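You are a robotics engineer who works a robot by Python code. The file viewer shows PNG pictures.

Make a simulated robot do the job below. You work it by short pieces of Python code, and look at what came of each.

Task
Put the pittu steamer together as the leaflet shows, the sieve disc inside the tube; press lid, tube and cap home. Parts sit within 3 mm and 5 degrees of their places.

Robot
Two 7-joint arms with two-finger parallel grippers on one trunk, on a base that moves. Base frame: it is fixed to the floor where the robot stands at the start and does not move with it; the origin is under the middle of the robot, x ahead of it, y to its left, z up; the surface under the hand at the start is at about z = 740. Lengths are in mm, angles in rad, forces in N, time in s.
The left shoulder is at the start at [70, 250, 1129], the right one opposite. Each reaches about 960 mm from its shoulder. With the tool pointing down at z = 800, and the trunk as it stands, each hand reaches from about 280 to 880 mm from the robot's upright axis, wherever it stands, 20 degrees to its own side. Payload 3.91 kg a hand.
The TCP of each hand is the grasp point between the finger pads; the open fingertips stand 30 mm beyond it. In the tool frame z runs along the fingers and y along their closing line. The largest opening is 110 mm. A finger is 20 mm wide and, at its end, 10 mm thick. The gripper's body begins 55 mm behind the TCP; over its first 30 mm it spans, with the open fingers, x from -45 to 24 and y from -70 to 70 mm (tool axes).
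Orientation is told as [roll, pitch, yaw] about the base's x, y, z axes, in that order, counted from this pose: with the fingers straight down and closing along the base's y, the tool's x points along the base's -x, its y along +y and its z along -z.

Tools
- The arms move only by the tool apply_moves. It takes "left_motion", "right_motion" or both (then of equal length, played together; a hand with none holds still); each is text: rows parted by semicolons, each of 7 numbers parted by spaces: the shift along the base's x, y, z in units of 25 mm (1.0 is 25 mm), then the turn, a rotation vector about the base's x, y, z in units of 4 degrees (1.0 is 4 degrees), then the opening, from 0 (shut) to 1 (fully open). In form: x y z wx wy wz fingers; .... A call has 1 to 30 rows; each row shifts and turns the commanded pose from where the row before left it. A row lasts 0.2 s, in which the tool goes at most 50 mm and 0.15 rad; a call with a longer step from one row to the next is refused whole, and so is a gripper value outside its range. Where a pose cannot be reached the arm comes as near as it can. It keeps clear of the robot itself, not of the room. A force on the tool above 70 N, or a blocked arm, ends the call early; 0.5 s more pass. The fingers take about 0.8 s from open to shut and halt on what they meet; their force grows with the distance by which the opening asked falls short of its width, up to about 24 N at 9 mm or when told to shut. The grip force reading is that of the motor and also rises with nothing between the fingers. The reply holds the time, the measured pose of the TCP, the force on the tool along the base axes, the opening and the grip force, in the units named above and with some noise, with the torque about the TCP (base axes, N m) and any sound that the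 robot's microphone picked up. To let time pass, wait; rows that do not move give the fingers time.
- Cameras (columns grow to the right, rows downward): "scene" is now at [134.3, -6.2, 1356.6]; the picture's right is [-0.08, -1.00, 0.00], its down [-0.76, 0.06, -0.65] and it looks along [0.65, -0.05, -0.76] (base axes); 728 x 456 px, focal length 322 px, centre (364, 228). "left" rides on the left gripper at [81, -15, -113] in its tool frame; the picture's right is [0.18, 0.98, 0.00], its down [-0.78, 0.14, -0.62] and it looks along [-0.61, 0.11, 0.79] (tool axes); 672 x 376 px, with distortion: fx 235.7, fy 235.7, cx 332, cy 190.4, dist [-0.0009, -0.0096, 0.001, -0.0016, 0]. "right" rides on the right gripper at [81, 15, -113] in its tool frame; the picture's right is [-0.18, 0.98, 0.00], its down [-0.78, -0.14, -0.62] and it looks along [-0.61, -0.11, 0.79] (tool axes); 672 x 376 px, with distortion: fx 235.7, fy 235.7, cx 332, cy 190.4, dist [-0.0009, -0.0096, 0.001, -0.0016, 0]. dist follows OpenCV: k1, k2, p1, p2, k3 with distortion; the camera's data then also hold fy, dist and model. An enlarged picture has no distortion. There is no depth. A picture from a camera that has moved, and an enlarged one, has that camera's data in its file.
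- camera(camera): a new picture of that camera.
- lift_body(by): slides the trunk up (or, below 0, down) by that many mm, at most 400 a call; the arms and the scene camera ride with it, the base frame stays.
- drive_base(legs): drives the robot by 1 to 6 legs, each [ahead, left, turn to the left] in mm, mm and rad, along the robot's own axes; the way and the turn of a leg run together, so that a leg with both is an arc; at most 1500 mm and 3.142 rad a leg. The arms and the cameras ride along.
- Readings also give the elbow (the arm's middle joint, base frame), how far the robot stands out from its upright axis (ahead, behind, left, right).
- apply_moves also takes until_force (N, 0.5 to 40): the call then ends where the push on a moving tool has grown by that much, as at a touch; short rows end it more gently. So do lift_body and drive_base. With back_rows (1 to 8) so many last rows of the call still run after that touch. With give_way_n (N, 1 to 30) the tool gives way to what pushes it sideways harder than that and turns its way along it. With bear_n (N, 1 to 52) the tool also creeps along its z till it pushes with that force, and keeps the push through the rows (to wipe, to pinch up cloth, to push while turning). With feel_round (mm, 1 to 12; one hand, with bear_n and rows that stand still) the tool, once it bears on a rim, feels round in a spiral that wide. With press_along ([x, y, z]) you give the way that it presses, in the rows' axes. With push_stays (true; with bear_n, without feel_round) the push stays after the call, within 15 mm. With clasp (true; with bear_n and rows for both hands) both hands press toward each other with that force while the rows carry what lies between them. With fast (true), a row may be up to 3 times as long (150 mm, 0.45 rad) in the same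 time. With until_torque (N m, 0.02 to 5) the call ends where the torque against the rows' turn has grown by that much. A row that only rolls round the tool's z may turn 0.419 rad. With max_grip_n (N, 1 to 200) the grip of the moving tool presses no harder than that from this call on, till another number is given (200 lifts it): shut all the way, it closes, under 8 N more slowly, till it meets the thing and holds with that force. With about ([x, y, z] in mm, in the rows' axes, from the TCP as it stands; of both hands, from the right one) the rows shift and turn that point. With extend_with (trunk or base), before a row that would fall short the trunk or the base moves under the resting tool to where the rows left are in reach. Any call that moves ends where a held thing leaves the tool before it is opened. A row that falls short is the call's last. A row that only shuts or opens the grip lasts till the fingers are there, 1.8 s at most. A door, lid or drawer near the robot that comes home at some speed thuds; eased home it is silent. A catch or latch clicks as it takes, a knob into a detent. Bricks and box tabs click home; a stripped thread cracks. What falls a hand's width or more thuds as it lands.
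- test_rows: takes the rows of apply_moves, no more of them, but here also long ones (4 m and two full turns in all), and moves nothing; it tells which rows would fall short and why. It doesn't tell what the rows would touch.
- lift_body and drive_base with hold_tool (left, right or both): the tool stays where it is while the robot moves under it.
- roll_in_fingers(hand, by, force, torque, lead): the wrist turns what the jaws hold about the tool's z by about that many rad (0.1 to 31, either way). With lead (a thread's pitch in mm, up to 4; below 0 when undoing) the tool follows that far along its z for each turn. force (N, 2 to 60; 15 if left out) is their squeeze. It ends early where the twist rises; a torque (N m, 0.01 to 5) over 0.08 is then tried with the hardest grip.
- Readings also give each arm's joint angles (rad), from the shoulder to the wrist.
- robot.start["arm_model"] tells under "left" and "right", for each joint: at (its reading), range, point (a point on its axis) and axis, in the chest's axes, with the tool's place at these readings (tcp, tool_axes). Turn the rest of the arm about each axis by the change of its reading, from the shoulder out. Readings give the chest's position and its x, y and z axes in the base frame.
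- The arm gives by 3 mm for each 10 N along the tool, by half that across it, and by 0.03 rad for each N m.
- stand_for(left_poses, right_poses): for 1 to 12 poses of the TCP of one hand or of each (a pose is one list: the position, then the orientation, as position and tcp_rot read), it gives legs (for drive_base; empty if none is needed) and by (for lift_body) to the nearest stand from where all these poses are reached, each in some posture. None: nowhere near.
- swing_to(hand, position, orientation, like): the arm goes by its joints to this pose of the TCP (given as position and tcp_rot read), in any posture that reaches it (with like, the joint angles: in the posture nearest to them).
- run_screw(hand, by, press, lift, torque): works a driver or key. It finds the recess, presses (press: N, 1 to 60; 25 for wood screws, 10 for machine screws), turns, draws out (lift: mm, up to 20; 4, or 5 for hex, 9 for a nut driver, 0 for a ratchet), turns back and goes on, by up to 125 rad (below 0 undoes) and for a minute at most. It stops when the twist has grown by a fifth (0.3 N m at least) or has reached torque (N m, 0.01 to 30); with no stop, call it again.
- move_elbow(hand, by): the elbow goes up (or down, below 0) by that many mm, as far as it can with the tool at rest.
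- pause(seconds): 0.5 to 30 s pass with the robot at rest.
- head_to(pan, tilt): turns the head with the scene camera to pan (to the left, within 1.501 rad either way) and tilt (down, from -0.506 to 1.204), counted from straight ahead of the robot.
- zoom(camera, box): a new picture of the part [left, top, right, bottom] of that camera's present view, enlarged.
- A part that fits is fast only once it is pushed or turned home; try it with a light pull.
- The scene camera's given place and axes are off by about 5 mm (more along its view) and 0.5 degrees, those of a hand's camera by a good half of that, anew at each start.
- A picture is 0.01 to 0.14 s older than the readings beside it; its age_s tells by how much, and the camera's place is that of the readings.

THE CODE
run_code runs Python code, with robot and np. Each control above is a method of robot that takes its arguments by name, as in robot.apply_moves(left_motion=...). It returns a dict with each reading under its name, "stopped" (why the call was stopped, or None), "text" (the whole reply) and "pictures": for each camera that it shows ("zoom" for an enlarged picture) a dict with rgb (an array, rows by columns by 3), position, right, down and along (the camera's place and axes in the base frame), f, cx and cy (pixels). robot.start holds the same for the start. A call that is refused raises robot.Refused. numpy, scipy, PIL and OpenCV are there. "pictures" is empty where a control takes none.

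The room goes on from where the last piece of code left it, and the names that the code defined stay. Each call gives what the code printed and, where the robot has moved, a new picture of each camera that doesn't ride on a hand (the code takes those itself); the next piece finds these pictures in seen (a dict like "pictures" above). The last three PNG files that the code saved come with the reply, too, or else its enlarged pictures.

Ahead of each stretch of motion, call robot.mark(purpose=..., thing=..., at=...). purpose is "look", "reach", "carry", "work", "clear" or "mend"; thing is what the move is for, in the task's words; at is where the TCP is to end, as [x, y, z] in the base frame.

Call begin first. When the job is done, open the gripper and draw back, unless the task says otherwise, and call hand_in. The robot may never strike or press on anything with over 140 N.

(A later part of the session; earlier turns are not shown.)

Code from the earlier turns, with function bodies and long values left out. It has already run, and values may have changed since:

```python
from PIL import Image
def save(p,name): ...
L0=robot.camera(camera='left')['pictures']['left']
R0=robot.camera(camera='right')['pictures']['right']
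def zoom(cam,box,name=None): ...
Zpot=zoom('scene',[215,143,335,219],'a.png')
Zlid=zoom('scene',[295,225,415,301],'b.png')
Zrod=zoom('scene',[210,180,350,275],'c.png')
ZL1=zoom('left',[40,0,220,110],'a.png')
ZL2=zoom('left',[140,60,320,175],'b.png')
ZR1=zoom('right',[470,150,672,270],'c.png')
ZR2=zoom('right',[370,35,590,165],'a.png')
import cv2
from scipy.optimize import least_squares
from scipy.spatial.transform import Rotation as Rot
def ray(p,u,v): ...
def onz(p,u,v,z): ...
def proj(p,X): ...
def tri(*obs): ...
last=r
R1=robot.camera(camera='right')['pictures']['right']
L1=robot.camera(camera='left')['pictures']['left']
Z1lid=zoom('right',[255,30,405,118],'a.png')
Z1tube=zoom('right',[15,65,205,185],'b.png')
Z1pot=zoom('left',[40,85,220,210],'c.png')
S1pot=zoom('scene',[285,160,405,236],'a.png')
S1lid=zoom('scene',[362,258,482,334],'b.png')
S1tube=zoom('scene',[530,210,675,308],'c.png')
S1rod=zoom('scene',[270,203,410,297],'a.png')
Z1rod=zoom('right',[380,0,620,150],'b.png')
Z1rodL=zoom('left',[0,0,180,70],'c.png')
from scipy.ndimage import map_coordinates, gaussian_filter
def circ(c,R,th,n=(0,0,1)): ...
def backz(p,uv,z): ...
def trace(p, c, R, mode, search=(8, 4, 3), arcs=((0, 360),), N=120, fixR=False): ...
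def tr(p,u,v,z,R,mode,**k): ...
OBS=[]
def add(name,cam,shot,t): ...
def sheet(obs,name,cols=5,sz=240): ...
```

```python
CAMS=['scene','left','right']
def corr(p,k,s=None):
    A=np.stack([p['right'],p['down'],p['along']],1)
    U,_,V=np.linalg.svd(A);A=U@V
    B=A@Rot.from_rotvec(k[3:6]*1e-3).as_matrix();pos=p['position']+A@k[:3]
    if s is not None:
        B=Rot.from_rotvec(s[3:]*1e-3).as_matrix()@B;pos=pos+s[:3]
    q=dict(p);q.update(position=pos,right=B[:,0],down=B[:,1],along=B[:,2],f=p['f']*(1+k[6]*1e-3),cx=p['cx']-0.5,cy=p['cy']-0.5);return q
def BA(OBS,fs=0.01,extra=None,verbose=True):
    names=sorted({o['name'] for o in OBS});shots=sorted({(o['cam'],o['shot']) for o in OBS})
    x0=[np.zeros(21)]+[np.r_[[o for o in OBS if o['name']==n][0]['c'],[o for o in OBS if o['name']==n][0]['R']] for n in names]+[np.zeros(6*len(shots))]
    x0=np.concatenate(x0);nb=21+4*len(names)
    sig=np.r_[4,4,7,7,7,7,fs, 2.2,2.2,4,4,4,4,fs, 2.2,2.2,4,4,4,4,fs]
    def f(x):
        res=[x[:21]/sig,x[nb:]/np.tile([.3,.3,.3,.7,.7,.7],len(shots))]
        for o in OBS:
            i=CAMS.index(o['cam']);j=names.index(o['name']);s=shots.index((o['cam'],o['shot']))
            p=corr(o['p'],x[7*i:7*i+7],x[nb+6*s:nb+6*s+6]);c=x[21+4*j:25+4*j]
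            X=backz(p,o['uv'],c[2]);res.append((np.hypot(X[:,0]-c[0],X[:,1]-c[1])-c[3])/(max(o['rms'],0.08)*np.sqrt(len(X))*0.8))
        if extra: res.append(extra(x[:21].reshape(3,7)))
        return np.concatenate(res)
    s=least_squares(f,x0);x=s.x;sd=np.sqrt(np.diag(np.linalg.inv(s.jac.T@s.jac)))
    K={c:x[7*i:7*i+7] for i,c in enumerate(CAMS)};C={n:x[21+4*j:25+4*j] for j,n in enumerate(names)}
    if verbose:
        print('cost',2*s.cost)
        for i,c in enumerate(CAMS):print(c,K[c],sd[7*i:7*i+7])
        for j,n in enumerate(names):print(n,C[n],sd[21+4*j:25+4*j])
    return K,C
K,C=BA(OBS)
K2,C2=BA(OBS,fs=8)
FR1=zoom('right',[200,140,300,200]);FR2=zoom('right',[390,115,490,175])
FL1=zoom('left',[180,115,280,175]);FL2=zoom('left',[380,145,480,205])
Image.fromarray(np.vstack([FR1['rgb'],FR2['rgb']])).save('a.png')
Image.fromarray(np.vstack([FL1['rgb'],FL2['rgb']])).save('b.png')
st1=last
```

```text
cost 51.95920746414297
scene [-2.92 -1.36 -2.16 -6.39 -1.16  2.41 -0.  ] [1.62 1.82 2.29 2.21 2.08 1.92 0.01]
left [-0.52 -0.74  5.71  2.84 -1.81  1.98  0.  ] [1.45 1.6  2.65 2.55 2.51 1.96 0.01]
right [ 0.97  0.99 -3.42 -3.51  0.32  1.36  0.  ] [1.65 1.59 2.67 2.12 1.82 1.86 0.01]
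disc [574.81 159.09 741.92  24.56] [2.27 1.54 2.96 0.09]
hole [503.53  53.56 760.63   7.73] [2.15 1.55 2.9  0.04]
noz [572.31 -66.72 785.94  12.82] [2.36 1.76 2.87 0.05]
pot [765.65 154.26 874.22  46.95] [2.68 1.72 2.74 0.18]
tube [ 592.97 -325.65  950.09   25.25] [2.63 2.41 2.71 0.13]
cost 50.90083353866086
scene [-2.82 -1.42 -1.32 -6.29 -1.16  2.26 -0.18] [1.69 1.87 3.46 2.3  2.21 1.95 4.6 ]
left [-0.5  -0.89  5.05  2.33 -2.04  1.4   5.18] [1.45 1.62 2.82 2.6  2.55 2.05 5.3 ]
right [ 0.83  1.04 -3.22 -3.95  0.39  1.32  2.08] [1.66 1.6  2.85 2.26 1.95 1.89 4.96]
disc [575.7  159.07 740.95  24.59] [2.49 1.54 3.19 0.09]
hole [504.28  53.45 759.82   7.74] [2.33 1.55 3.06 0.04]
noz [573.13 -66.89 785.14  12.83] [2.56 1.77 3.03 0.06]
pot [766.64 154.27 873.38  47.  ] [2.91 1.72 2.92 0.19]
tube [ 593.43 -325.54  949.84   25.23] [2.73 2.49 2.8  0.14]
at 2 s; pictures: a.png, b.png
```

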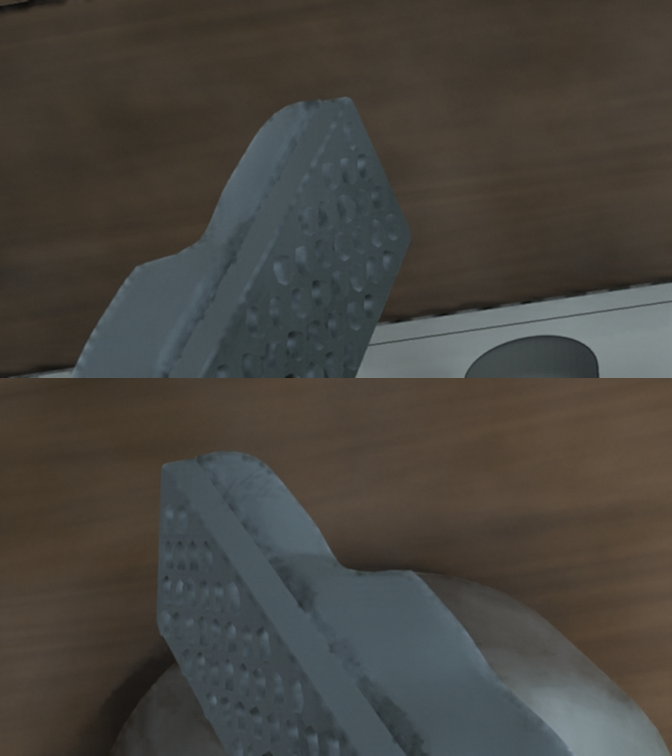

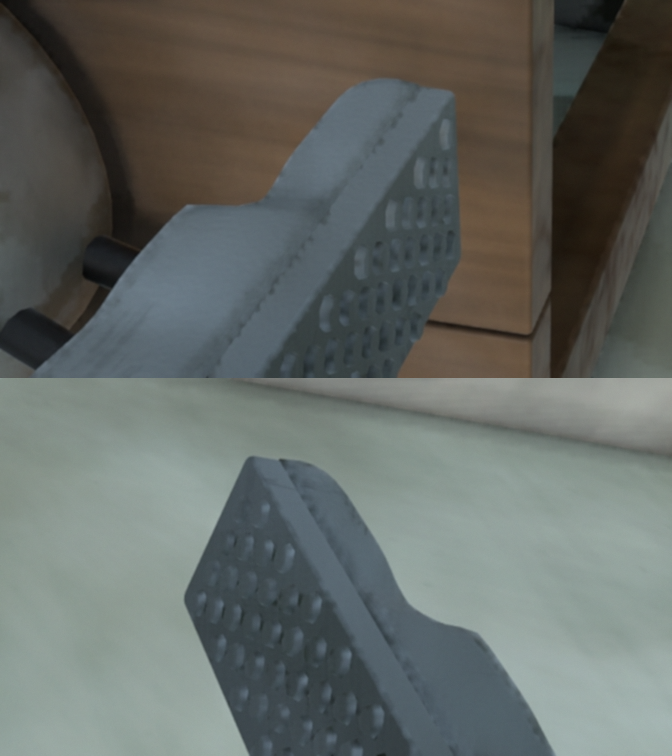

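```python
for cam in ('left','right','scene'):
    for i in range(3):
        r=robot.camera(camera=cam);p=r['pictures'][cam];print(cam,p['position'],np.round(p['along'],4).tolist(),np.round(p['right'],4).tolist())
print(r.keys(),r['text'])
print(L1['position'],Z1pot['position'],Z1rodL['position'],R1['position'],Z1lid['position'])
def Rtool(rpy): return Rot.from_euler('xyz',rpy).as_matrix()@np.diag([-1.,1,-1])
for st,PL,PR in ((robot.start,L0,R0),(st1,L1,R1)):
    for h,p in (('left',PL),('right',PR)):
        Rt=Rtool(st[h+'_tcp_rot']);print(h,Rt.T@(p['position']-st[h+'_position']),np.round(Rt.T@p['right'],4).tolist(),np.round(Rt.T@p['along'],4).tolist())
for h,p,sy,pts in (('right',FR1,-1,[(349,97),(411,237)]),('right',FR2,1,[(162,86),(157,244)]),('left',FL1,-1,[(455,91),(461,254)]),('left',FL2,1,[(250,79),(184,222)])):
    Rt=Rtool(st1[h+'_tcp_rot']);T=np.array(st1[h+'_position'])
    for pp in (p,corr(p,K[h])):
        print(h,[Rt.T@(onz(pp,u,v,T[2]-30)-T) for u,v in pts])
```

```text
left [ 481.5  398.9 1151.8] [0.5781, 0.209, -0.7887] [-0.3391, 0.9407, 0.0008]
left [ 481.5  398.9 1151.8] [0.5781, 0.209, -0.7887] [-0.3391, 0.9407, 0.0008]
left [ 481.5  398.9 1151.8] [0.5781, 0.209, -0.7887] [-0.3391, 0.9407, 0.0008]
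right [ 487.5  -62.  1142.4] [0.6143, -0.01, -0.789] [0.0139, 0.9999, -0.0018]
right [ 487.5  -62.  1142.4] [0.6143, -0.01, -0.789] [0.0139, 0.9999, -0.0018]
right [ 487.5  -62.  1142.4] [0.6143, -0.01, -0.789] [0.0139, 0.9999, -0.0018]
scene [ 217.3   73.1 1356.6] [0.6455, 0.0549, -0.7618] [0.0851, -0.9964, 0.0003]
scene [ 217.3   73.1 1356.6] [0.6455, 0.0549, -0.7618] [0.0851, -0.9964, 0.0003]
scene [ 217.3   73.1 1356.6] [0.6455, 0.0549, -0.7618] [0.0851, -0.9964, 0.0003]
dict_keys(['stopped', 'text', 'taken', 'pictures']) taken
[ 481.5  398.9 1151.8] [ 481.5  398.9 1151.8] [ 481.5  398.9 1151.8] [ 487.5  -62.  1142.4] [ 487.5  -62.  1142.4]
left [  80.43  -15.27 -115.97] [0.1792, 0.9839, 0.0032] [-0.605, 0.1075, 0.7889]
right [  81.14   15.81 -113.45] [-0.1776, 0.9841, 0.0004] [-0.6053, -0.1096, 0.7884]
left [  80.41  -14.61 -114.92] [0.18, 0.9836, -0.0006] [-0.6054, 0.1112, 0.7881]
right [  81.13   14.85 -113.75] [-0.1799, 0.9837, -0.0003] [-0.6049, -0.1104, 0.7886]
right [array([ 11.11, -54.2 ,  30.12]), array([ -7.98, -54.22,  30.1 ])]
right [array([  9.96, -54.68,  30.12]), array([ -9.65, -54.75,  30.1 ])]
right [array([11.33, 54.79, 29.9 ]), array([-7.3 , 54.74, 29.88])]
right [array([10.07, 57.03, 29.9 ]), array([-9.08, 56.99, 29.88])]
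left [array([  8.89, -56.18,  30.01]), array([-10.6 , -56.15,  29.99])]
left [array([  8.88, -54.93,  30.01]), array([ -9.9 , -54.94,  29.99])]
left [array([ 8.78, 59.16, 30.01]), array([-11.24,  59.16,  29.99])]
left [array([ 8.52, 56.33, 30.01]), array([-10.76,  56.26,  29.99])]
at 2 s; pictures: none, as the robot has not moved
```

```python
MOUNT={'left':dict(position=np.array([80.8,-14.9,-113.8]),right=np.array([0.1796,0.9837,0]),along=np.array([-0.6052,0.1105,0.7884])),
       'right':dict(position=np.array([80.8,14.9,-113.5]),right=np.array([-0.1796,0.9837,0]),along=np.array([-0.6052,-0.1105,0.7884]))}
for m in MOUNT.values(): m['down']=np.cross(m['along'],m['right'])
def intool(p,h):
    q=dict(p);q.update(MOUNT[h]);return q
FING=(('right',FR1,-1,[(349,97),(411,237)]),('right',FR2,1,[(162,86),(157,244)]),('left',FL1,-1,[(455,91),(461,254)]),('left',FL2,1,[(250,79),(184,222)]))
def extra(k):
    out=[]
    for h,p,sy,pts in FING:
        X=backz(corr(intool(p,h),k[CAMS.index(h)]),np.array(pts,float),30)
        out+= [X[:,0].mean()/0.25,(X[:,1].mean()-sy*55.15)/0.25]
    return np.array(out)
K,C=BA(OBS,extra=extra);print(extra(np.array([K[c] for c in CAMS])))
K2,C2=BA(OBS,fs=10,extra=extra);print(extra(np.array([K2[c] for c in CAMS])))
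def overlay(p,cam,circles,name=None,gain=1.4,Kk=None):
    q=corr(p,(Kk or K)[cam]) if cam else p;im=np.clip(p['rgb']*gain,0,255).astype(np.uint8).copy()
    cols=[(255,0,0),(0,255,0),(0,128,255),(255,255,0),(255,0,255),(0,255,255)]
    for i,c in enumerate(circles):
        for u in proj(q,circ(c[:3],c[3],np.radians(np.arange(0,360,5)))):
            cv2.circle(im,(int(round(u[0])),int(round(u[1]))),1,cols[i%6],-1)
    if name: Image.fromarray(im).save(name)
    return im
def prof(p,cam,c,uv):
    # radius for each height at which this pixel would lie, round the axis c
    q=corr(p,K[cam]);return lambda z:np.hypot(*(onz(q,*uv,z)[:2]-c[:2]))
n=C['noz']
for nm,p,cam,uv in (('lid edge',Z1lid,'right',(188,195)),('lid edge',Z1lid,'right',(472,190)),('lid far',Z1lid,'right',(330,345)),('lid far',S1lid,'scene',(490,55)),('lid near top',S1lid,'scene',(530,311)),('lid near bottom',S1lid,'scene',(525,331)),('noz base',S1lid,'scene',(515,206)),('noz base',Z1lid,'right',(330,159)),('noz side',Z1lid,'right',(283,215)),('noz side',Z1lid,'right',(377,215))):
    f=prof(p,cam,n,uv);print(nm,cam,[(z,round(f(z),1)) for z in (735,740,745,750,755,760,765,770)])
```

```text
cost 58.72969378030186
scene [-1.53 -1.18 -1.77 -6.45 -2.28  2.46 -0.  ] [1.14 1.35 0.62 2.15 1.71 1.41 0.01]
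left [-1.07 -0.7   6.2   2.25  0.25  1.88  0.  ] [0.36 0.39 0.47 2.21 1.76 1.02 0.01]
right [-0.38  1.03 -1.77 -3.33  1.29  1.55 -0.  ] [0.31 0.37 0.49 1.98 1.38 1.26 0.01]
disc [575.93 158.88 739.83  24.64] [0.67 0.38 0.91 0.05]
hole [504.48  52.98 758.59   7.76] [0.57 0.38 0.8  0.04]
noz [573.55 -67.6  783.86  12.85] [0.62 0.4  0.85 0.04]
pot [767.36 154.04 872.47  47.08] [0.74 0.43 0.83 0.11]
tube [ 594.42 -327.33  948.19   25.29] [0.74 1.03 1.04 0.11]
[-0.56 -0.4   0.52  0.61  1.12  0.41 -1.13 -0.51]
cost 55.91299935955679
scene [-1.74 -1.25 -0.7  -6.3  -1.78  2.59 -0.8 ] [1.25 1.41 3.1  2.23 1.9  1.43 4.75]
left [-0.77 -0.7   4.77  2.17 -1.21  1.4   8.25] [0.42 0.4  1.02 2.28 2.1  1.09 5.39]
right [-0.27  0.9  -1.91 -4.03  0.6   1.86  1.64] [0.36 0.39 1.02 2.11 1.71 1.29 4.92]
disc [576.71 158.81 739.16  24.66] [1.   0.41 1.19 0.05]
hole [505.05  52.86 758.14   7.76] [0.82 0.4  1.   0.04]
noz [574.07 -67.76 783.46  12.86] [0.91 0.42 1.05 0.04]
pot [768.22 153.94 871.88  47.13] [1.08 0.48 1.05 0.12]
tube [ 594.26 -326.85  948.53   25.26] [0.82 1.3  1.14 0.13]
[-0.53 -0.25  0.38  0.41  1.15  0.26 -1.05 -0.36]
lid edge right [(735, np.float64(54.1)), (740, np.float64(53.4)), (745, np.float64(52.7)), (750, np.float64(52.1)), (755, np.float64(51.4)), (760, np.float64(50.8)), (765, np.float64(50.2)), (770, np.float64(49.6))]
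lid edge right [(735, np.float64(52.6)), (740, np.float64(52.0)), (745, np.float64(51.5)), (750, np.float64(50.9)), (755, np.float64(50.4)), (760, np.float64(50.0)), (765, np.float64(49.5)), (770, np.float64(49.1))]
lid far right [(735, np.float64(57.4)), (740, np.float64(55.7)), (745, np.float64(53.9)), (750, np.float64(52.2)), (755, np.float64(50.4)), (760, np.float64(48.6)), (765, np.float64(46.9)), (770, np.float64(45.1))]
lid far scene [(735, np.float64(62.7)), (740, np.float64(59.4)), (745, np.float64(56.0)), (750, np.float64(52.6)), (755, np.float64(49.3)), (760, np.float64(46.0)), (765, np.float64(42.8)), (770, np.float64(39.6))]
lid near top scene [(735, np.float64(43.2)), (740, np.float64(45.4)), (745, np.float64(47.7)), (750, np.float64(50.1)), (755, np.float64(52.5)), (760, np.float64(55.0)), (765, np.float64(57.5)), (770, np.float64(60.0))]
lid near bottom scene [(735, np.float64(50.3)), (740, np.float64(52.7)), (745, np.float64(55.0)), (750, np.float64(57.4)), (755, np.float64(59.8)), (760, np.float64(62.3)), (765, np.float64(64.7)), (770, np.float64(67.2))]
noz base scene [(735, np.float64(6.7)), (740, np.float64(6.9)), (745, np.float64(8.4)), (750, np.float64(10.6)), (755, np.float64(13.1)), (760, np.float64(15.9)), (765, np.float64(18.7)), (770, np.float64(21.6))]
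noz base right [(735, np.float64(11.4)), (740, np.float64(12.3)), (745, np.float64(13.3)), (750, np.float64(14.2)), (755, np.float64(15.1)), (760, np.float64(16.0)), (765, np.float64(16.9)), (770, np.float64(17.8))]
noz side right [(735, np.float64(20.2)), (740, np.float64(19.5)), (745, np.float64(18.9)), (750, np.float64(18.3)), (755, np.float64(17.8)), (760, np.float64(17.4)), (765, np.float64(17.0)), (770, np.float64(16.7))]
noz side right [(735, np.float64(18.8)), (740, np.float64(18.2)), (745, np.float64(17.7)), (750, np.float64(17.2)), (755, np.float64(16.8)), (760, np.float64(16.4)), (765, np.float64(16.2)), (770, np.float64(16.0))]
at 2 s; pictures: none, as the robot has not moved
```

```python
from scipy.interpolate import PchipInterpolator
def fmt(rows): return '; '.join(' '.join('%.4f'%v for v in r) for r in rows)
def path_rows(P0,wps,rot=(0,0,0),g0=1,g1=None,step=38,nmin=3,blend=40,n=None):
    P=np.vstack([P0]+[np.array(w,float) for w in wps])
    pts=[P[0]]
    for i in range(1,len(P)-1):
        a,b,c=P[i-1],P[i],P[i+1];d=min(blend,np.linalg.norm(b-a)/2,np.linalg.norm(c-b)/2)
        s=b+(a-b)/np.linalg.norm(a-b)*d;e=b+(c-b)/np.linalg.norm(c-b)*d
        for t in np.linspace(0,1,12): pts.append((1-t)**2*s+2*t*(1-t)*b+t*t*e)
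    pts.append(P[-1]);pts=np.array(pts);L=np.r_[0,np.cumsum(np.linalg.norm(np.diff(pts,axis=0),axis=1))]
    rot=np.array(rot,float)
    if n is None: n=int(max(nmin,np.ceil(L[-1]/step)+2,np.ceil(np.linalg.norm(rot)/0.12)+2))
    w=np.minimum(1,np.minimum(np.arange(1,n+1),np.arange(n,0,-1))/3.);u=np.r_[0,np.cumsum(w)]/w.sum()
    Q=np.stack([np.interp(u*L[-1],L,pts[:,k]) for k in range(3)],1)
    if g1 is None:g1=g0
    return [np.r_[(Q[i+1]-Q[i])/25,np.degrees(rot)*(u[i+1]-u[i])/4,g0+(g1-g0)*min(1,u[i+1]*1.3)] for i in range(n)]
def rot_to(h,rpy,st=None):
    st=st or last
    return (Rot.from_euler('xyz',rpy)*Rot.from_euler('xyz',st[h+'_tcp_rot']).inv()).as_rotvec()
LOG=[]
def show(r,h):
    print('t',r['time_s'],h,r[h+'_position'],r[h+'_tcp_rot'],'F',r[h+'_wrist_force'],'T',r[h+'_wrist_torque'],'open',r[h+'_opening'],'grip',r[h+'_gripper_force'],'stopped',r['stopped'])
    std={'time_s','trunk travel left (down, up)','robot x, y, heading','stands out','chest position','chest axes','head pan, tilt'}
    for ln in r['text'].split('\n'):
        k=ln.split(':')[0]
        if k in std or k.split('_',1)[-1] in ('position','tcp_rot','wrist_force','wrist_torque','opening','gripper_force','joint angles','elbow'): continue
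        print('  >>',ln)
def run(h,rows,**kw):
    global last
    r=robot.apply_moves(**{h+'_motion':fmt(rows)},**kw);last=r;LOG.append(r);show(r,h);return r
def pos(h): return np.array(last[h+'_position'],float)
np.set_printoptions(precision=3,suppress=True)
YAW=0.167
robot.mark(purpose='reach',thing='lid',at=[573.6,-67.6,792])
rows=path_rows(np.array([569.7,-63.4,1028.8]),[[573.6,-67.6,860],[573.6,-67.6,822]],rot=rot_to('right',[0,0,YAW]),g0=1,g1=0.55)
r=run('right',rows);st2=r
print(r['pictures'].keys(), r['left_position'], r['right_elbow'], r['chest position'])
R2=robot.camera(camera='right')['pictures']['right'];save(R2,'a.png')
Z2lid=zoom('right',[200,70,470,222],'b.png');print(R2['position'])
```

```text
t 3.7 right [574.3, -68.3, 821.9] [-0.003, 0.003, 0.169] F [0.2, -0.2, 0.5] T [0.01, 0.01, -0.01] open 60.1 grip 0.0 stopped None
  >> right joints allow a turn about the tool's z of: [5.061, -1.047]
dict_keys([]) [558.6, 426.5, 1036.5] [482.6, -428.0, 1006.9] [88.1, 57.5, 1131.9]
[492.1 -65.1 935.9]
at 4 s; pictures: scene, a.png, b.png
```

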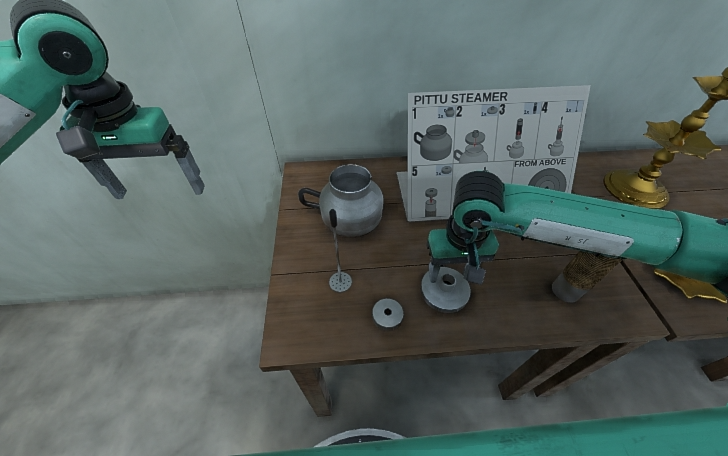

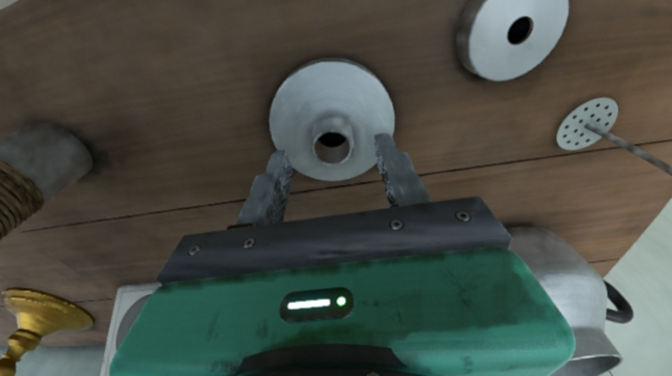

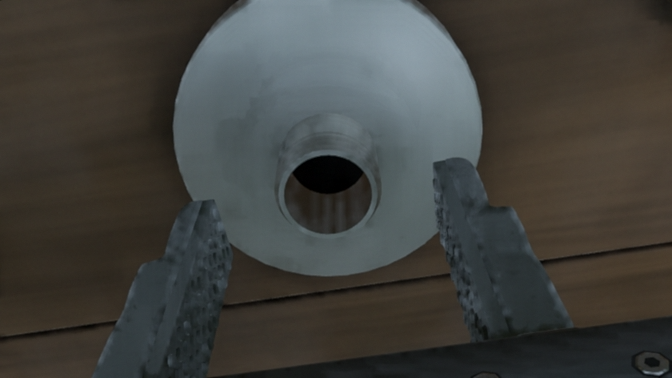

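```python
def auto(name,cam,shot,p,mode,search=(8,4,3),arcs=((0,360),)):
    c=C[name];u=proj(corr(p,K[cam]),c[:3])[0]
    t=tr(p,u[0],u[1],c[2],c[3],mode,search=search,arcs=arcs);add(name,cam,shot,t);return t
Z2cap=zoom('right',[440,0,640,160]);
t1=auto('noz','right',2,Z2lid,'in',search=(5,3,2));t2=auto('hole','right',2,Z2cap,'in',search=(4,3,2));t3=auto('disc','right',2,Z2cap,'out')
sheet([t1,t2,t3],'a.png',cols=3,sz=320)
K,C=BA(OBS,fs=5,extra=extra)
def inhand(t,h,R):
    q=corr(intool(t['p'],h),K[h])
    def f(c):
        X=backz(q,t['uv'],c[2]);return np.hypot(X[:,0]-c[0],X[:,1]-c[1])-R
    return least_squares(f,[0,0,50.]).x
print(inhand(t1,'right',C['noz'][3]))
Zleaf=zoom('scene',[400,80,600,205],'b.png')
```

```text
noz right 2 [572.124 -66.325 783.856] 12.72 0.06 120
hole right 2 [503.62   51.925 758.589] 7.15 0.21 69
disc right 2 [574.544 158.536 739.835] 24.4 0.1 117
cost 119.07473030816817
scene [-1.213 -0.869 -1.789 -5.772 -3.323  3.968  0.417] [1.193 1.329 2.442 1.983 1.757 1.333 3.563]
left [-0.779 -0.692  5.789  2.268 -1.457  2.199  1.807] [0.38  0.355 0.788 1.949 1.839 0.944 3.553]
right [-0.551  1.397 -1.504 -1.159  2.035  2.736 -0.946] [0.293 0.294 0.653 1.495 1.348 1.208 2.314]
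disc [575.375 159.193 741.526  24.571] [0.524 0.315 0.718 0.042]
hole [504.225  53.507 759.496   7.713] [0.43  0.301 0.641 0.035]
noz [572.94  -66.836 784.839  12.821] [0.468 0.294 0.705 0.036]
pot [766.543 154.066 873.593  47.02 ] [0.668 0.403 0.723 0.108]
tube [ 594.403 -327.24   947.402   25.276] [0.752 1.129 1.002 0.116]
[ 0.807  0.415 37.055]
at 4 s; pictures: a.png, b.png
```

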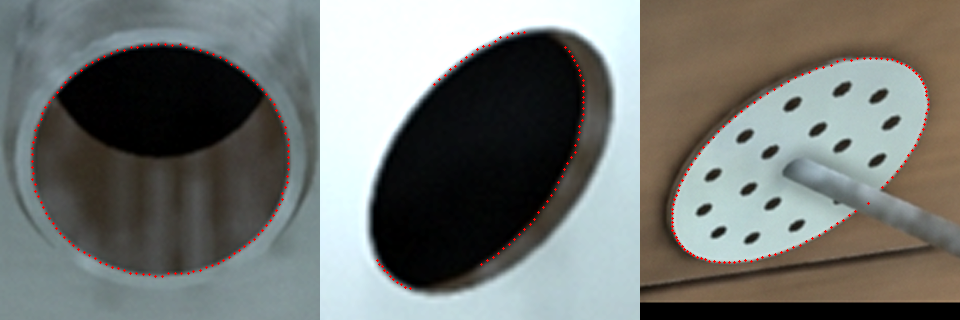

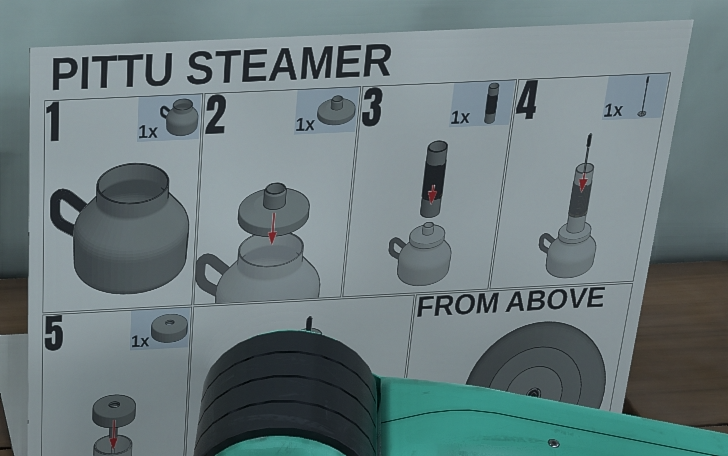

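```python
OBS[:]=[o for o in OBS if o is not t2]
K,C=BA(OBS,fs=5,extra=extra)
c=inhand(t1,'right',C['noz'][3]);print(c)
d=Rtool([0,0,YAW])@np.array([c[0],c[1],c[2]-7.5]);print(d)
rows=path_rows(np.zeros(3),[d],rot=[0.002,-0.002,0],g0=0.55,g1=0.42,n=3)+[np.zeros(7)]
r=run('right',rows);st3=r
print(r['right_elbow'])
R3=robot.camera(camera='right')['pictures']['right'];print(R3['position'])
Z3lid=zoom('right',[180,70,490,244],'b.png')
```

```text
cost 72.59169670434082
scene [-1.475 -1.346 -0.645 -6.377 -2.952  3.868 -1.475] [1.191 1.335 2.447 1.993 1.757 1.335 3.573]
left [-0.81  -0.666  5.634  2.296 -1.232  2.137  1.741] [0.38  0.356 0.79  1.953 1.84  0.944 3.554]
right [-0.598  1.233 -1.166 -1.991  2.369  2.442 -2.315] [0.293 0.294 0.662 1.502 1.351 1.209 2.36 ]
disc [575.346 159.19  741.511  24.576] [0.525 0.316 0.718 0.042]
hole [504.122  53.529 759.805   7.741] [0.434 0.302 0.646 0.036]
noz [572.936 -66.891 784.927  12.817] [0.471 0.293 0.709 0.036]
pot [766.469 154.096 873.709  47.011] [0.668 0.403 0.723 0.108]
tube [ 594.345 -326.986  947.698   25.257] [0.752 1.134 1.004 0.116]
[ 0.777  0.41  37.107]
[ -0.835   0.275 -29.607]
t 6.0 right [572.7, -67.0, 792.2] [0.003, -0.004, 0.168] F [1.1, -0.8, 5.0] T [0.1, 0.03, 0.05] open 30.6 grip 24.2 stopped None
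  >> right joints allow a turn about the tool's z of: [5.236, -1.047]
[475.2, -427.5, 998.1]
[490.4 -66.  905.9]
at 6 s; pictures: scene, b.png
```

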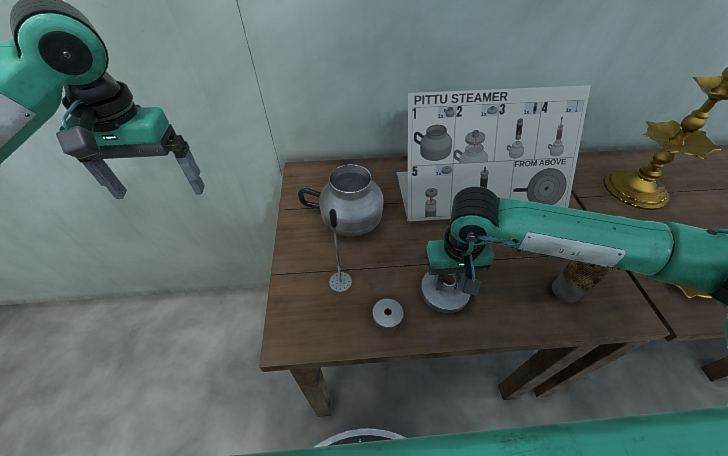

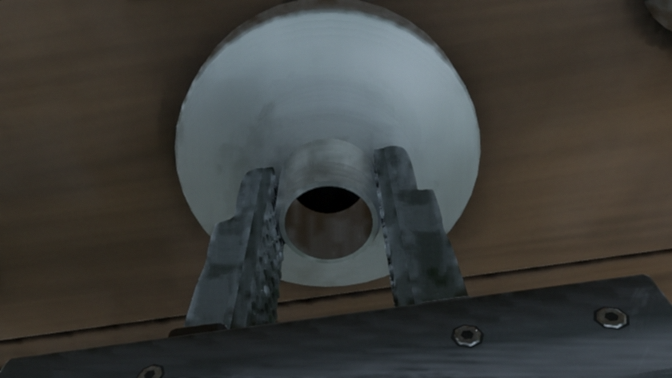

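```python
robot.mark(purpose='carry',thing='lid',at=[766.5,154,915])
r=robot.lift_body(by=180);last=r;show(r,'right');print(r['right_elbow'],r['chest position'])
P=pos('right')
rows=path_rows(P,[[766.5,154.1,P[2]],[766.5,154.1,950]],g0=0,blend=20)
print(robot.test_rows(right_motion=fmt(rows))['text'])
Z4lid=zoom('right',[160,55,510,252],'a.png')
S4pot=zoom('scene',[290,200,410,276],'b.png')
L4=robot.camera(camera='left')['pictures']['left'];save(L4,'c.png')
```

```text
t 8.9 right [573.0, -67.2, 970.1] [0.005, -0.002, 0.167] F [-0.1, 0.5, 0.4] T [-0.02, -0.02, 0.0] open 30.6 grip 24.7 stopped None
[479.5, -429.9, 1175.7] [88.4, 57.9, 1311.3]
every row is in reach
at 9 s; pictures: scene, a.png, b.png, c.png
```

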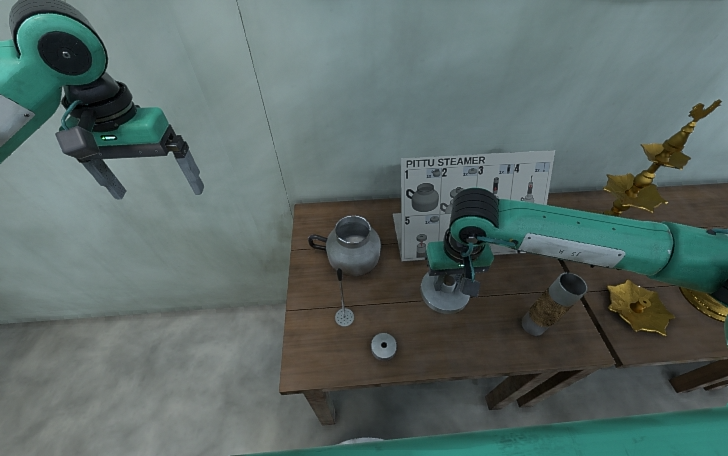

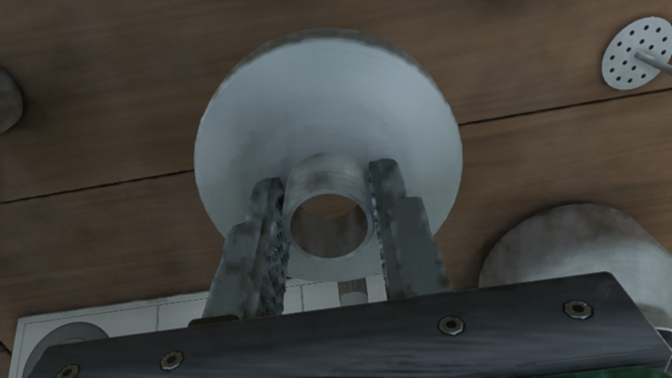

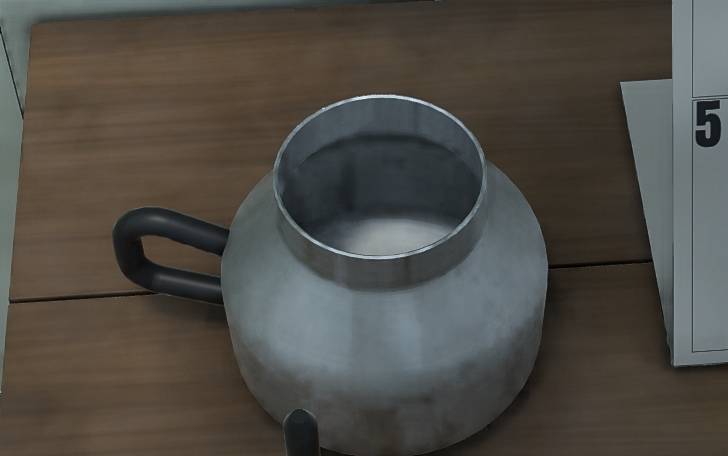

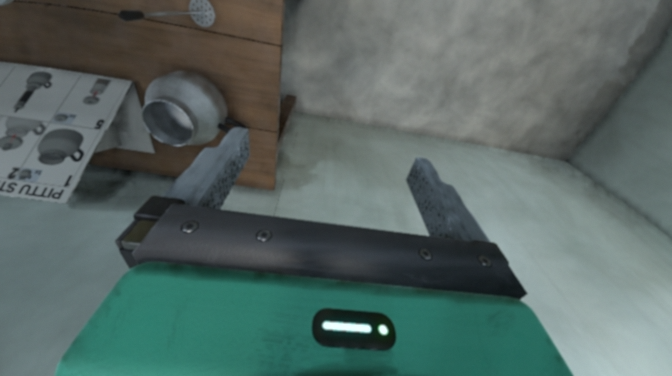

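```python
L4pot=zoom('left',[110,60,250,160]);L4disc=zoom('left',[110,0,240,60]);S4disc=zoom('scene',[305,293,425,369]);S4tube=zoom('scene',[500,265,620,341])
new=[auto('pot','scene',4,S4pot,'ridge',search=(6,4,3)),auto('pot','left',4,L4pot,'ridge',search=(6,4,3)),auto('disc','left',4,L4disc,'out'),auto('disc','scene',4,S4disc,'out'),auto('hole','scene',4,S4disc,'in',search=(3,2,2)),auto('tube','scene',4,S4tube,'in',search=(5,3,2))]
sheet(new,'a.png',cols=3)
K,C=BA(OBS,fs=5,extra=extra)
# lid in hand
def trace_tool(p,h,c,R,mode,**k):
    q=corr(intool(p,h),K[h]);t=trace(q,c,R,mode,**k);t['p']=p;return t
t=trace_tool(Z4lid,'right',[0,0,7.5],12.8,'in',search=(5,3,2));print(t['c'],t['R'],t['rms'],t['n'],inhand(t,'right',12.82))
t_=trace_tool(Z4lid,'right',[0,0,38.5],51,'out',search=(6,3,2),arcs=((70,130),(230,280)));print(t_['c'],t_['R'],t_['rms'],t_['n'])
t3a=trace_tool(Z3lid,'right',[0,0,7.5],12.8,'in',search=(5,3,2));print(t3a['c'],t3a['R'],t3a['rms'],t3a['n'],inhand(t3a,'right',12.82))
t3b=trace_tool(Z3lid,'right',[0,0,38.5],51,'out',search=(6,3,2),arcs=((70,130),(230,280)));print(t3b['c'],t3b['R'],t3b['rms'],t3b['n'])
sheet([t,t_,t3a,t3b],'b.png',cols=4)
```

```text
pot scene 4 [772.329 151.216 873.709] 47.15 0.17 114
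pot left 4 [767.514 151.64  873.709] 47.45 0.22 113
disc left 4 [573.875 157.116 741.511] 24.73 0.07 117
disc scene 4 [581.148 155.204 741.511] 24.54 0.09 117
hole scene 4 [509.936  49.591 759.805] 7.78 0.09 120
tube scene 4 [ 600.863 -331.672  947.698] 25.48 0.11 120
cost 84.51967240149646
scene [-1.917 -1.412 -0.497 -6.444 -2.175  4.109 -2.014] [1.076 1.057 1.831 1.511 1.522 1.156 2.586]
left [-0.69  -0.772  5.681  1.737 -1.9    1.922  1.676] [0.342 0.311 0.679 1.642 1.634 0.84  2.784]
right [-0.556  1.273 -1.193 -1.873  2.146  2.473 -2.682] [0.29  0.283 0.652 1.425 1.324 1.126 2.323]
disc [575.306 159.155 741.624  24.554] [0.478 0.303 0.692 0.036]
hole [504.091  53.552 759.871   7.747] [0.404 0.287 0.621 0.032]
noz [572.881 -66.916 785.008  12.82 ] [0.448 0.289 0.667 0.035]
pot [766.429 154.059 873.809  46.986] [0.57  0.378 0.675 0.086]
tube [ 594.446 -327.312  947.616   25.297] [0.618 0.665 0.753 0.072]
[-0.559  0.025  7.5  ] 12.79771114984125 0.0736817240122592 120 [-0.702 -0.002  7.722]
[-0.275 -0.043 38.5  ] 50.91092555461924 0.08378241024454659 30
[-0.621  0.006  7.5  ] 12.770708232690726 0.07301629705271254 120 [-0.93  -0.052  7.974]
[-0.133 -0.098 38.5  ] 50.92244314882012 0.09283180280744477 30
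at 9 s; pictures: a.png, b.png
```

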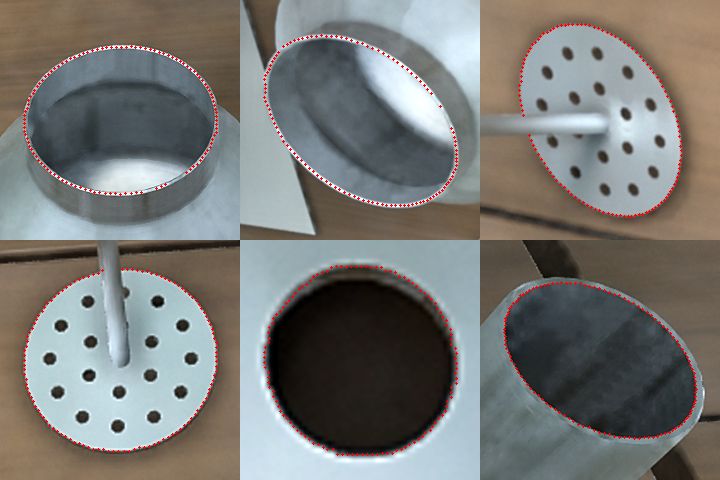

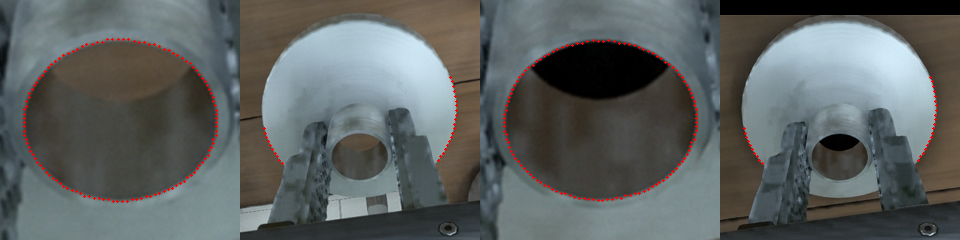

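```python
P=np.array([572.9,-67.1,970.3])
rows=path_rows(P,[[766.1,154.0,960],[766.1,154.0,937]],rot=[-0.003,0.002,0],g0=0,blend=20)
r=run('right',rows);print(r['right_elbow'])
Z5=zoom('right',[160,30,510,227],'a.png');print(Z5['position'])
S5=zoom('scene',[290,185,410,261],'b.png')
L5=zoom('left',[100,70,240,170],'c.png')
```

```text
t 12.0 right [763.3, 153.2, 937.0] [0.0, -0.001, 0.166] F [-0.8, -0.1, 0.1] T [0.03, -0.03, -0.01] open 30.6 grip 23.7 stopped None
  >> right joints allow a turn about the tool's z of: [5.585, -0.698]
[571.2, -164.9, 1166.2]
[ 681.4  154.4 1049.8]
at 12 s; pictures: scene, a.png, b.png, c.png
```

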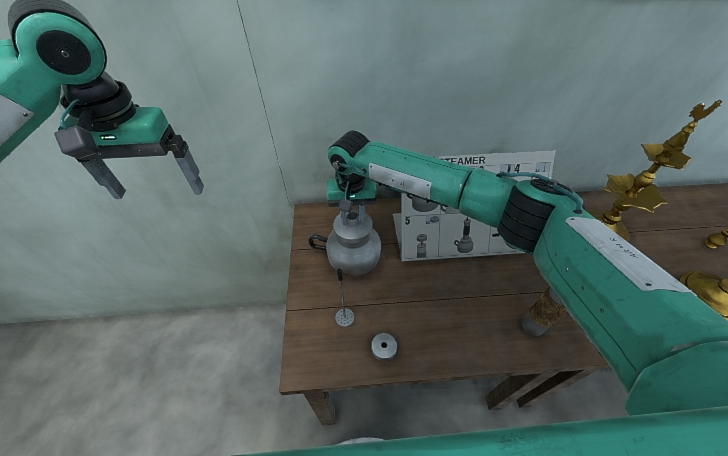

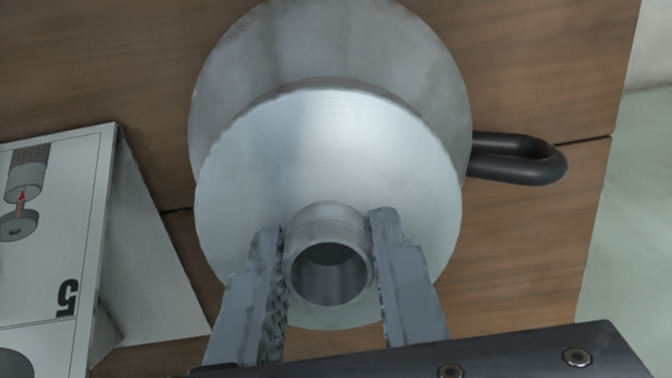

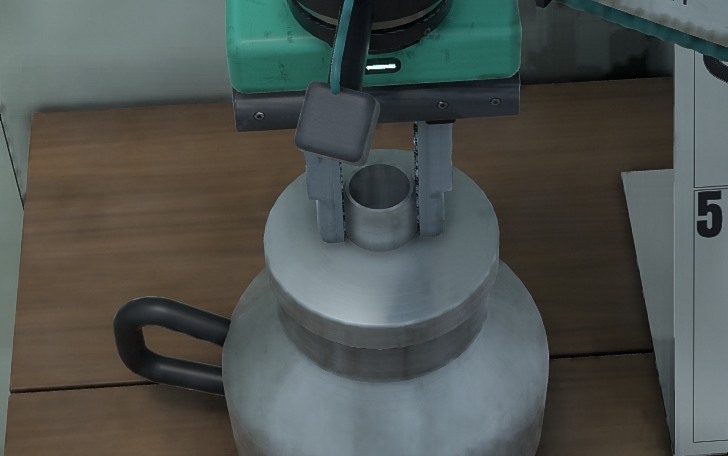

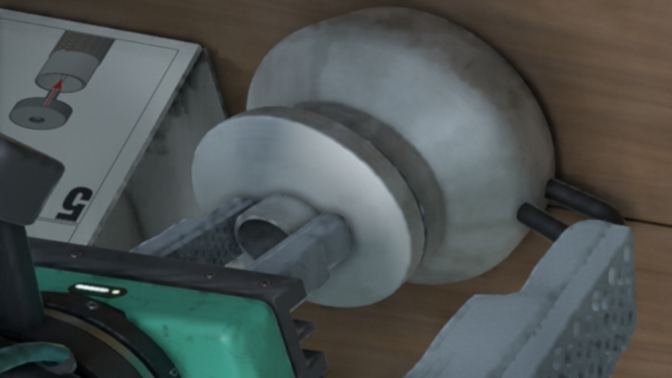

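```python
print(S4pot['position'],S5['position'],S4pot['along'].tolist(),S5['along'].tolist(),S4pot['right'].tolist(),S5['right'].tolist())
print(L4pot['position'],L5['position'],L4pot['along'].tolist(),L5['along'].tolist())
def tw(p,cam,c,R,mode,**k):
    t=trace(corr(p,K[cam]),c,R,mode,**k);t['p']=p;t['cam']=cam;print(cam,t['c'],round(t['R'],2),round(t['rms'],2),t['n']);return t
S5b=zoom('scene',[290,185,410,261]);L5b=zoom('left',[100,70,240,170])
a=tw(S5,'scene',[764,153.3,929],12.82,'in',search=(6,3,2))
b=tw(S5,'scene',[764,153.3,898],50.9,'out',search=(6,3,2),arcs=((45,100),(265,320)))
c=tw(L5,'left',[764,153.3,929],12.82,'in',search=(6,3,2),arcs=((130,300),),fixR=True)
d=tw(L5,'left',[764,153.3,898],50.9,'out',search=(6,3,2),arcs=((0,45),(225,262)),fixR=True)
a2=tw(S5b,'scene',[764,153.3,929],12.82,'in',search=(6,3,2))
e=tw(S4pot,'scene',C['pot'][:3],47,'ridge',search=(4,3));e=tw(L4pot,'left',C['pot'][:3],47,'ridge',search=(4,3))
sheet([a,b,c,d],'a.png',cols=4)
# pot body outline, before and now
for p,cam,arcs in ((S4pot,'scene',((100,140),(220,262))),(S5,'scene',((100,125),(235,262))),(L4pot,'left',((80,215),)),(L5,'left',((80,215),))):
    tw(p,cam,[766.4,154,748],80,'out',search=(10,5,3),arcs=arcs)
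overlay(Z5,'right',[[766.4,154.1,z,80] for z in (750,810)],'b.png')
```

```text
[ 218.2   73.4 1535.1] [ 218.7   74.5 1535.1] [0.6453, 0.0547, -0.762] [0.645, 0.0542, -0.7622] [0.085, -0.9964, 0.0004] [0.0851, -0.9964, 0.0011]
[ 481.7  400.1 1330.5] [ 481.3  400.1 1330.3] [0.5764, 0.2074, -0.7904] [0.5772, 0.2075, -0.7898]
scene [763.561 153.135 929.   ] 12.88 0.1 120
scene [762.99 153.   898.  ] 51.37 0.14 37
left [762.798 153.397 929.   ] 12.82 0.11 57
left [762.818 152.925 898.   ] 50.9 0.17 28
scene [763.558 153.146 929.   ] 12.88 0.1 120
scene [766.371 154.28  873.809] 46.94 0.15 113
left [766.076 154.395 873.809] 46.86 0.23 113
scene [1231.81  -921.023  748.   ] 1245.77 0.0 1
numpy/_core/_methods.py:222: RuntimeWarning: Degrees of freedom <= 0 for slice
  ret = _var(a, axis=axis, dtype=dtype, out=out, ddof=ddof,
numpy/_core/_methods.py:180: RuntimeWarning: invalid value encountered in divide
  arrmean = um.true_divide(arrmean, div, out=arrmean,
numpy/_core/_methods.py:214: RuntimeWarning: invalid value encountered in scalar divide
  ret = ret.dtype.type(ret / rcount)
scene [ 13314.322 -31854.451    748.   ] 34455.44 nan 0
left [774.621 155.557 748.   ] 72.51 0.51 19
left [799.583 154.587 748.   ] 83.71 0.52 16
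at 12 s; pictures: a.png, b.png
```

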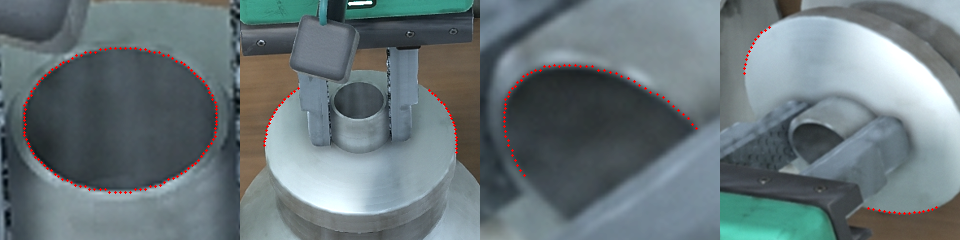

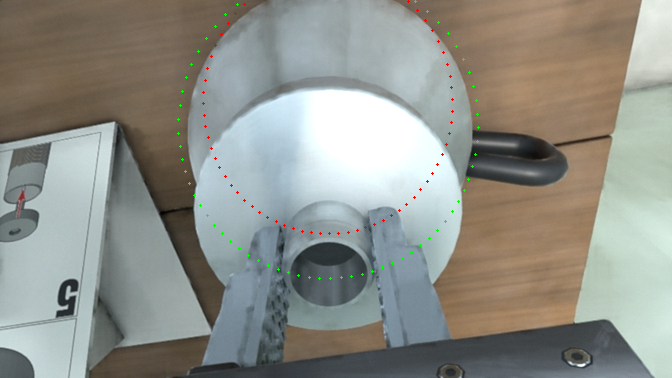

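```python
rows=path_rows(np.zeros(3),[[2.9,1.0,-7]],g0=0,n=2)
r=run('right',rows)
S6=zoom('scene',[290,185,410,261],'b.png');L6=zoom('left',[100,70,240,170],'c.png')
P=pos('right')
a=tw(S6,'scene',P+[0,0,-7.7],12.82,'in',search=(6,3,2))
b=tw(S6,'scene',P+[0,0,-38.5],50.9,'out',search=(6,3,2),arcs=((45,90),(270,320)))
c=tw(L6,'left',P+[0,0,-7.7],12.82,'in',search=(6,3,2),arcs=((130,300),),fixR=True)
d=tw(L6,'left',P+[0,0,-38.5],50.9,'out',search=(6,3,2),arcs=((0,45),(225,262)),fixR=True)
```

```text
t 12.9 right [768.4, 153.4, 931.8] [0.0, -0.001, 0.166] F [-0.2, -0.2, -0.8] T [0.01, -0.06, 0.03] open 30.6 grip 24.3 stopped None
  >> right joints allow a turn about the tool's z of: [5.585, -0.698]
scene [766.932 154.292 924.1  ] 12.85 0.11 115
scene [766.079 154.127 893.3  ] 51.28 0.14 32
left [766.443 155.122 924.1  ] 12.82 0.12 57
left [766.151 154.837 893.3  ] 50.9 0.16 28
at 13 s; pictures: scene, b.png, c.png
```

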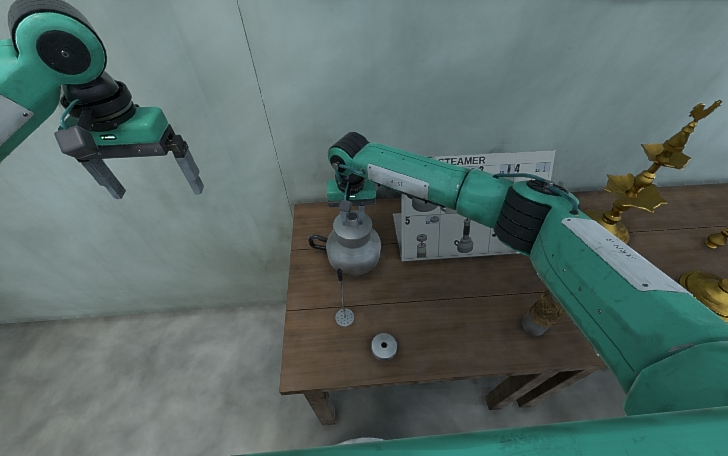

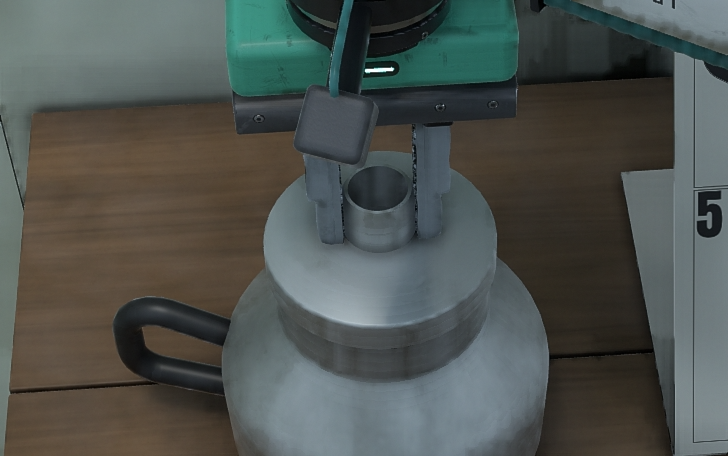

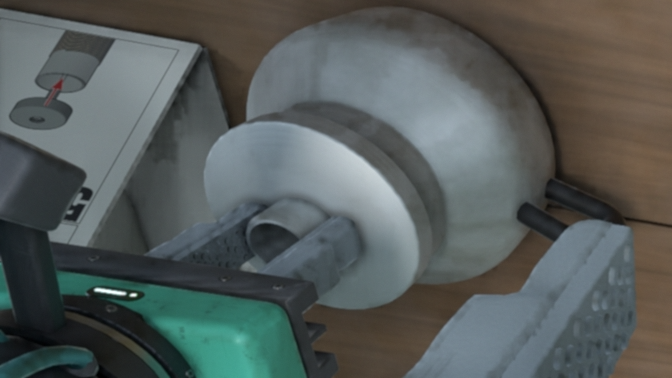

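```python
rows=[np.r_[-0.6/25,0,-3/25,0,0,0,0]]+[np.r_[0,0,-2.5/25,0,0,0,0]]*8
r=run('right',rows,until_force=8)
S7=zoom('scene',[290,185,410,261],'b.png');L7=zoom('left',[100,70,240,170],'c.png');Z7=zoom('right',[160,30,510,227],'a.png');print(Z7['position'])
```

```text
t 15.1 right [767.4, 154.6, 916.9] [0.002, -0.003, 0.166] F [-0.3, -0.6, 2.7] T [0.03, -0.04, 0.02] open 30.6 grip 24.3 stopped stopped in row 9 (right hand): the force on the tool changed by as much as was asked; the commanded pose now lies on the row's line, as far along as the tool got
  >> right joints allow a turn about the tool's z of: [5.585, -0.698]
  >> stopped in row 9 (right hand): the force on the tool changed by as much as was asked; the commanded pose now lies on the row's line, as far along as the tool got
[ 684.   154.7 1030.9]
at 15 s; pictures: scene, b.png, c.png, a.png
```

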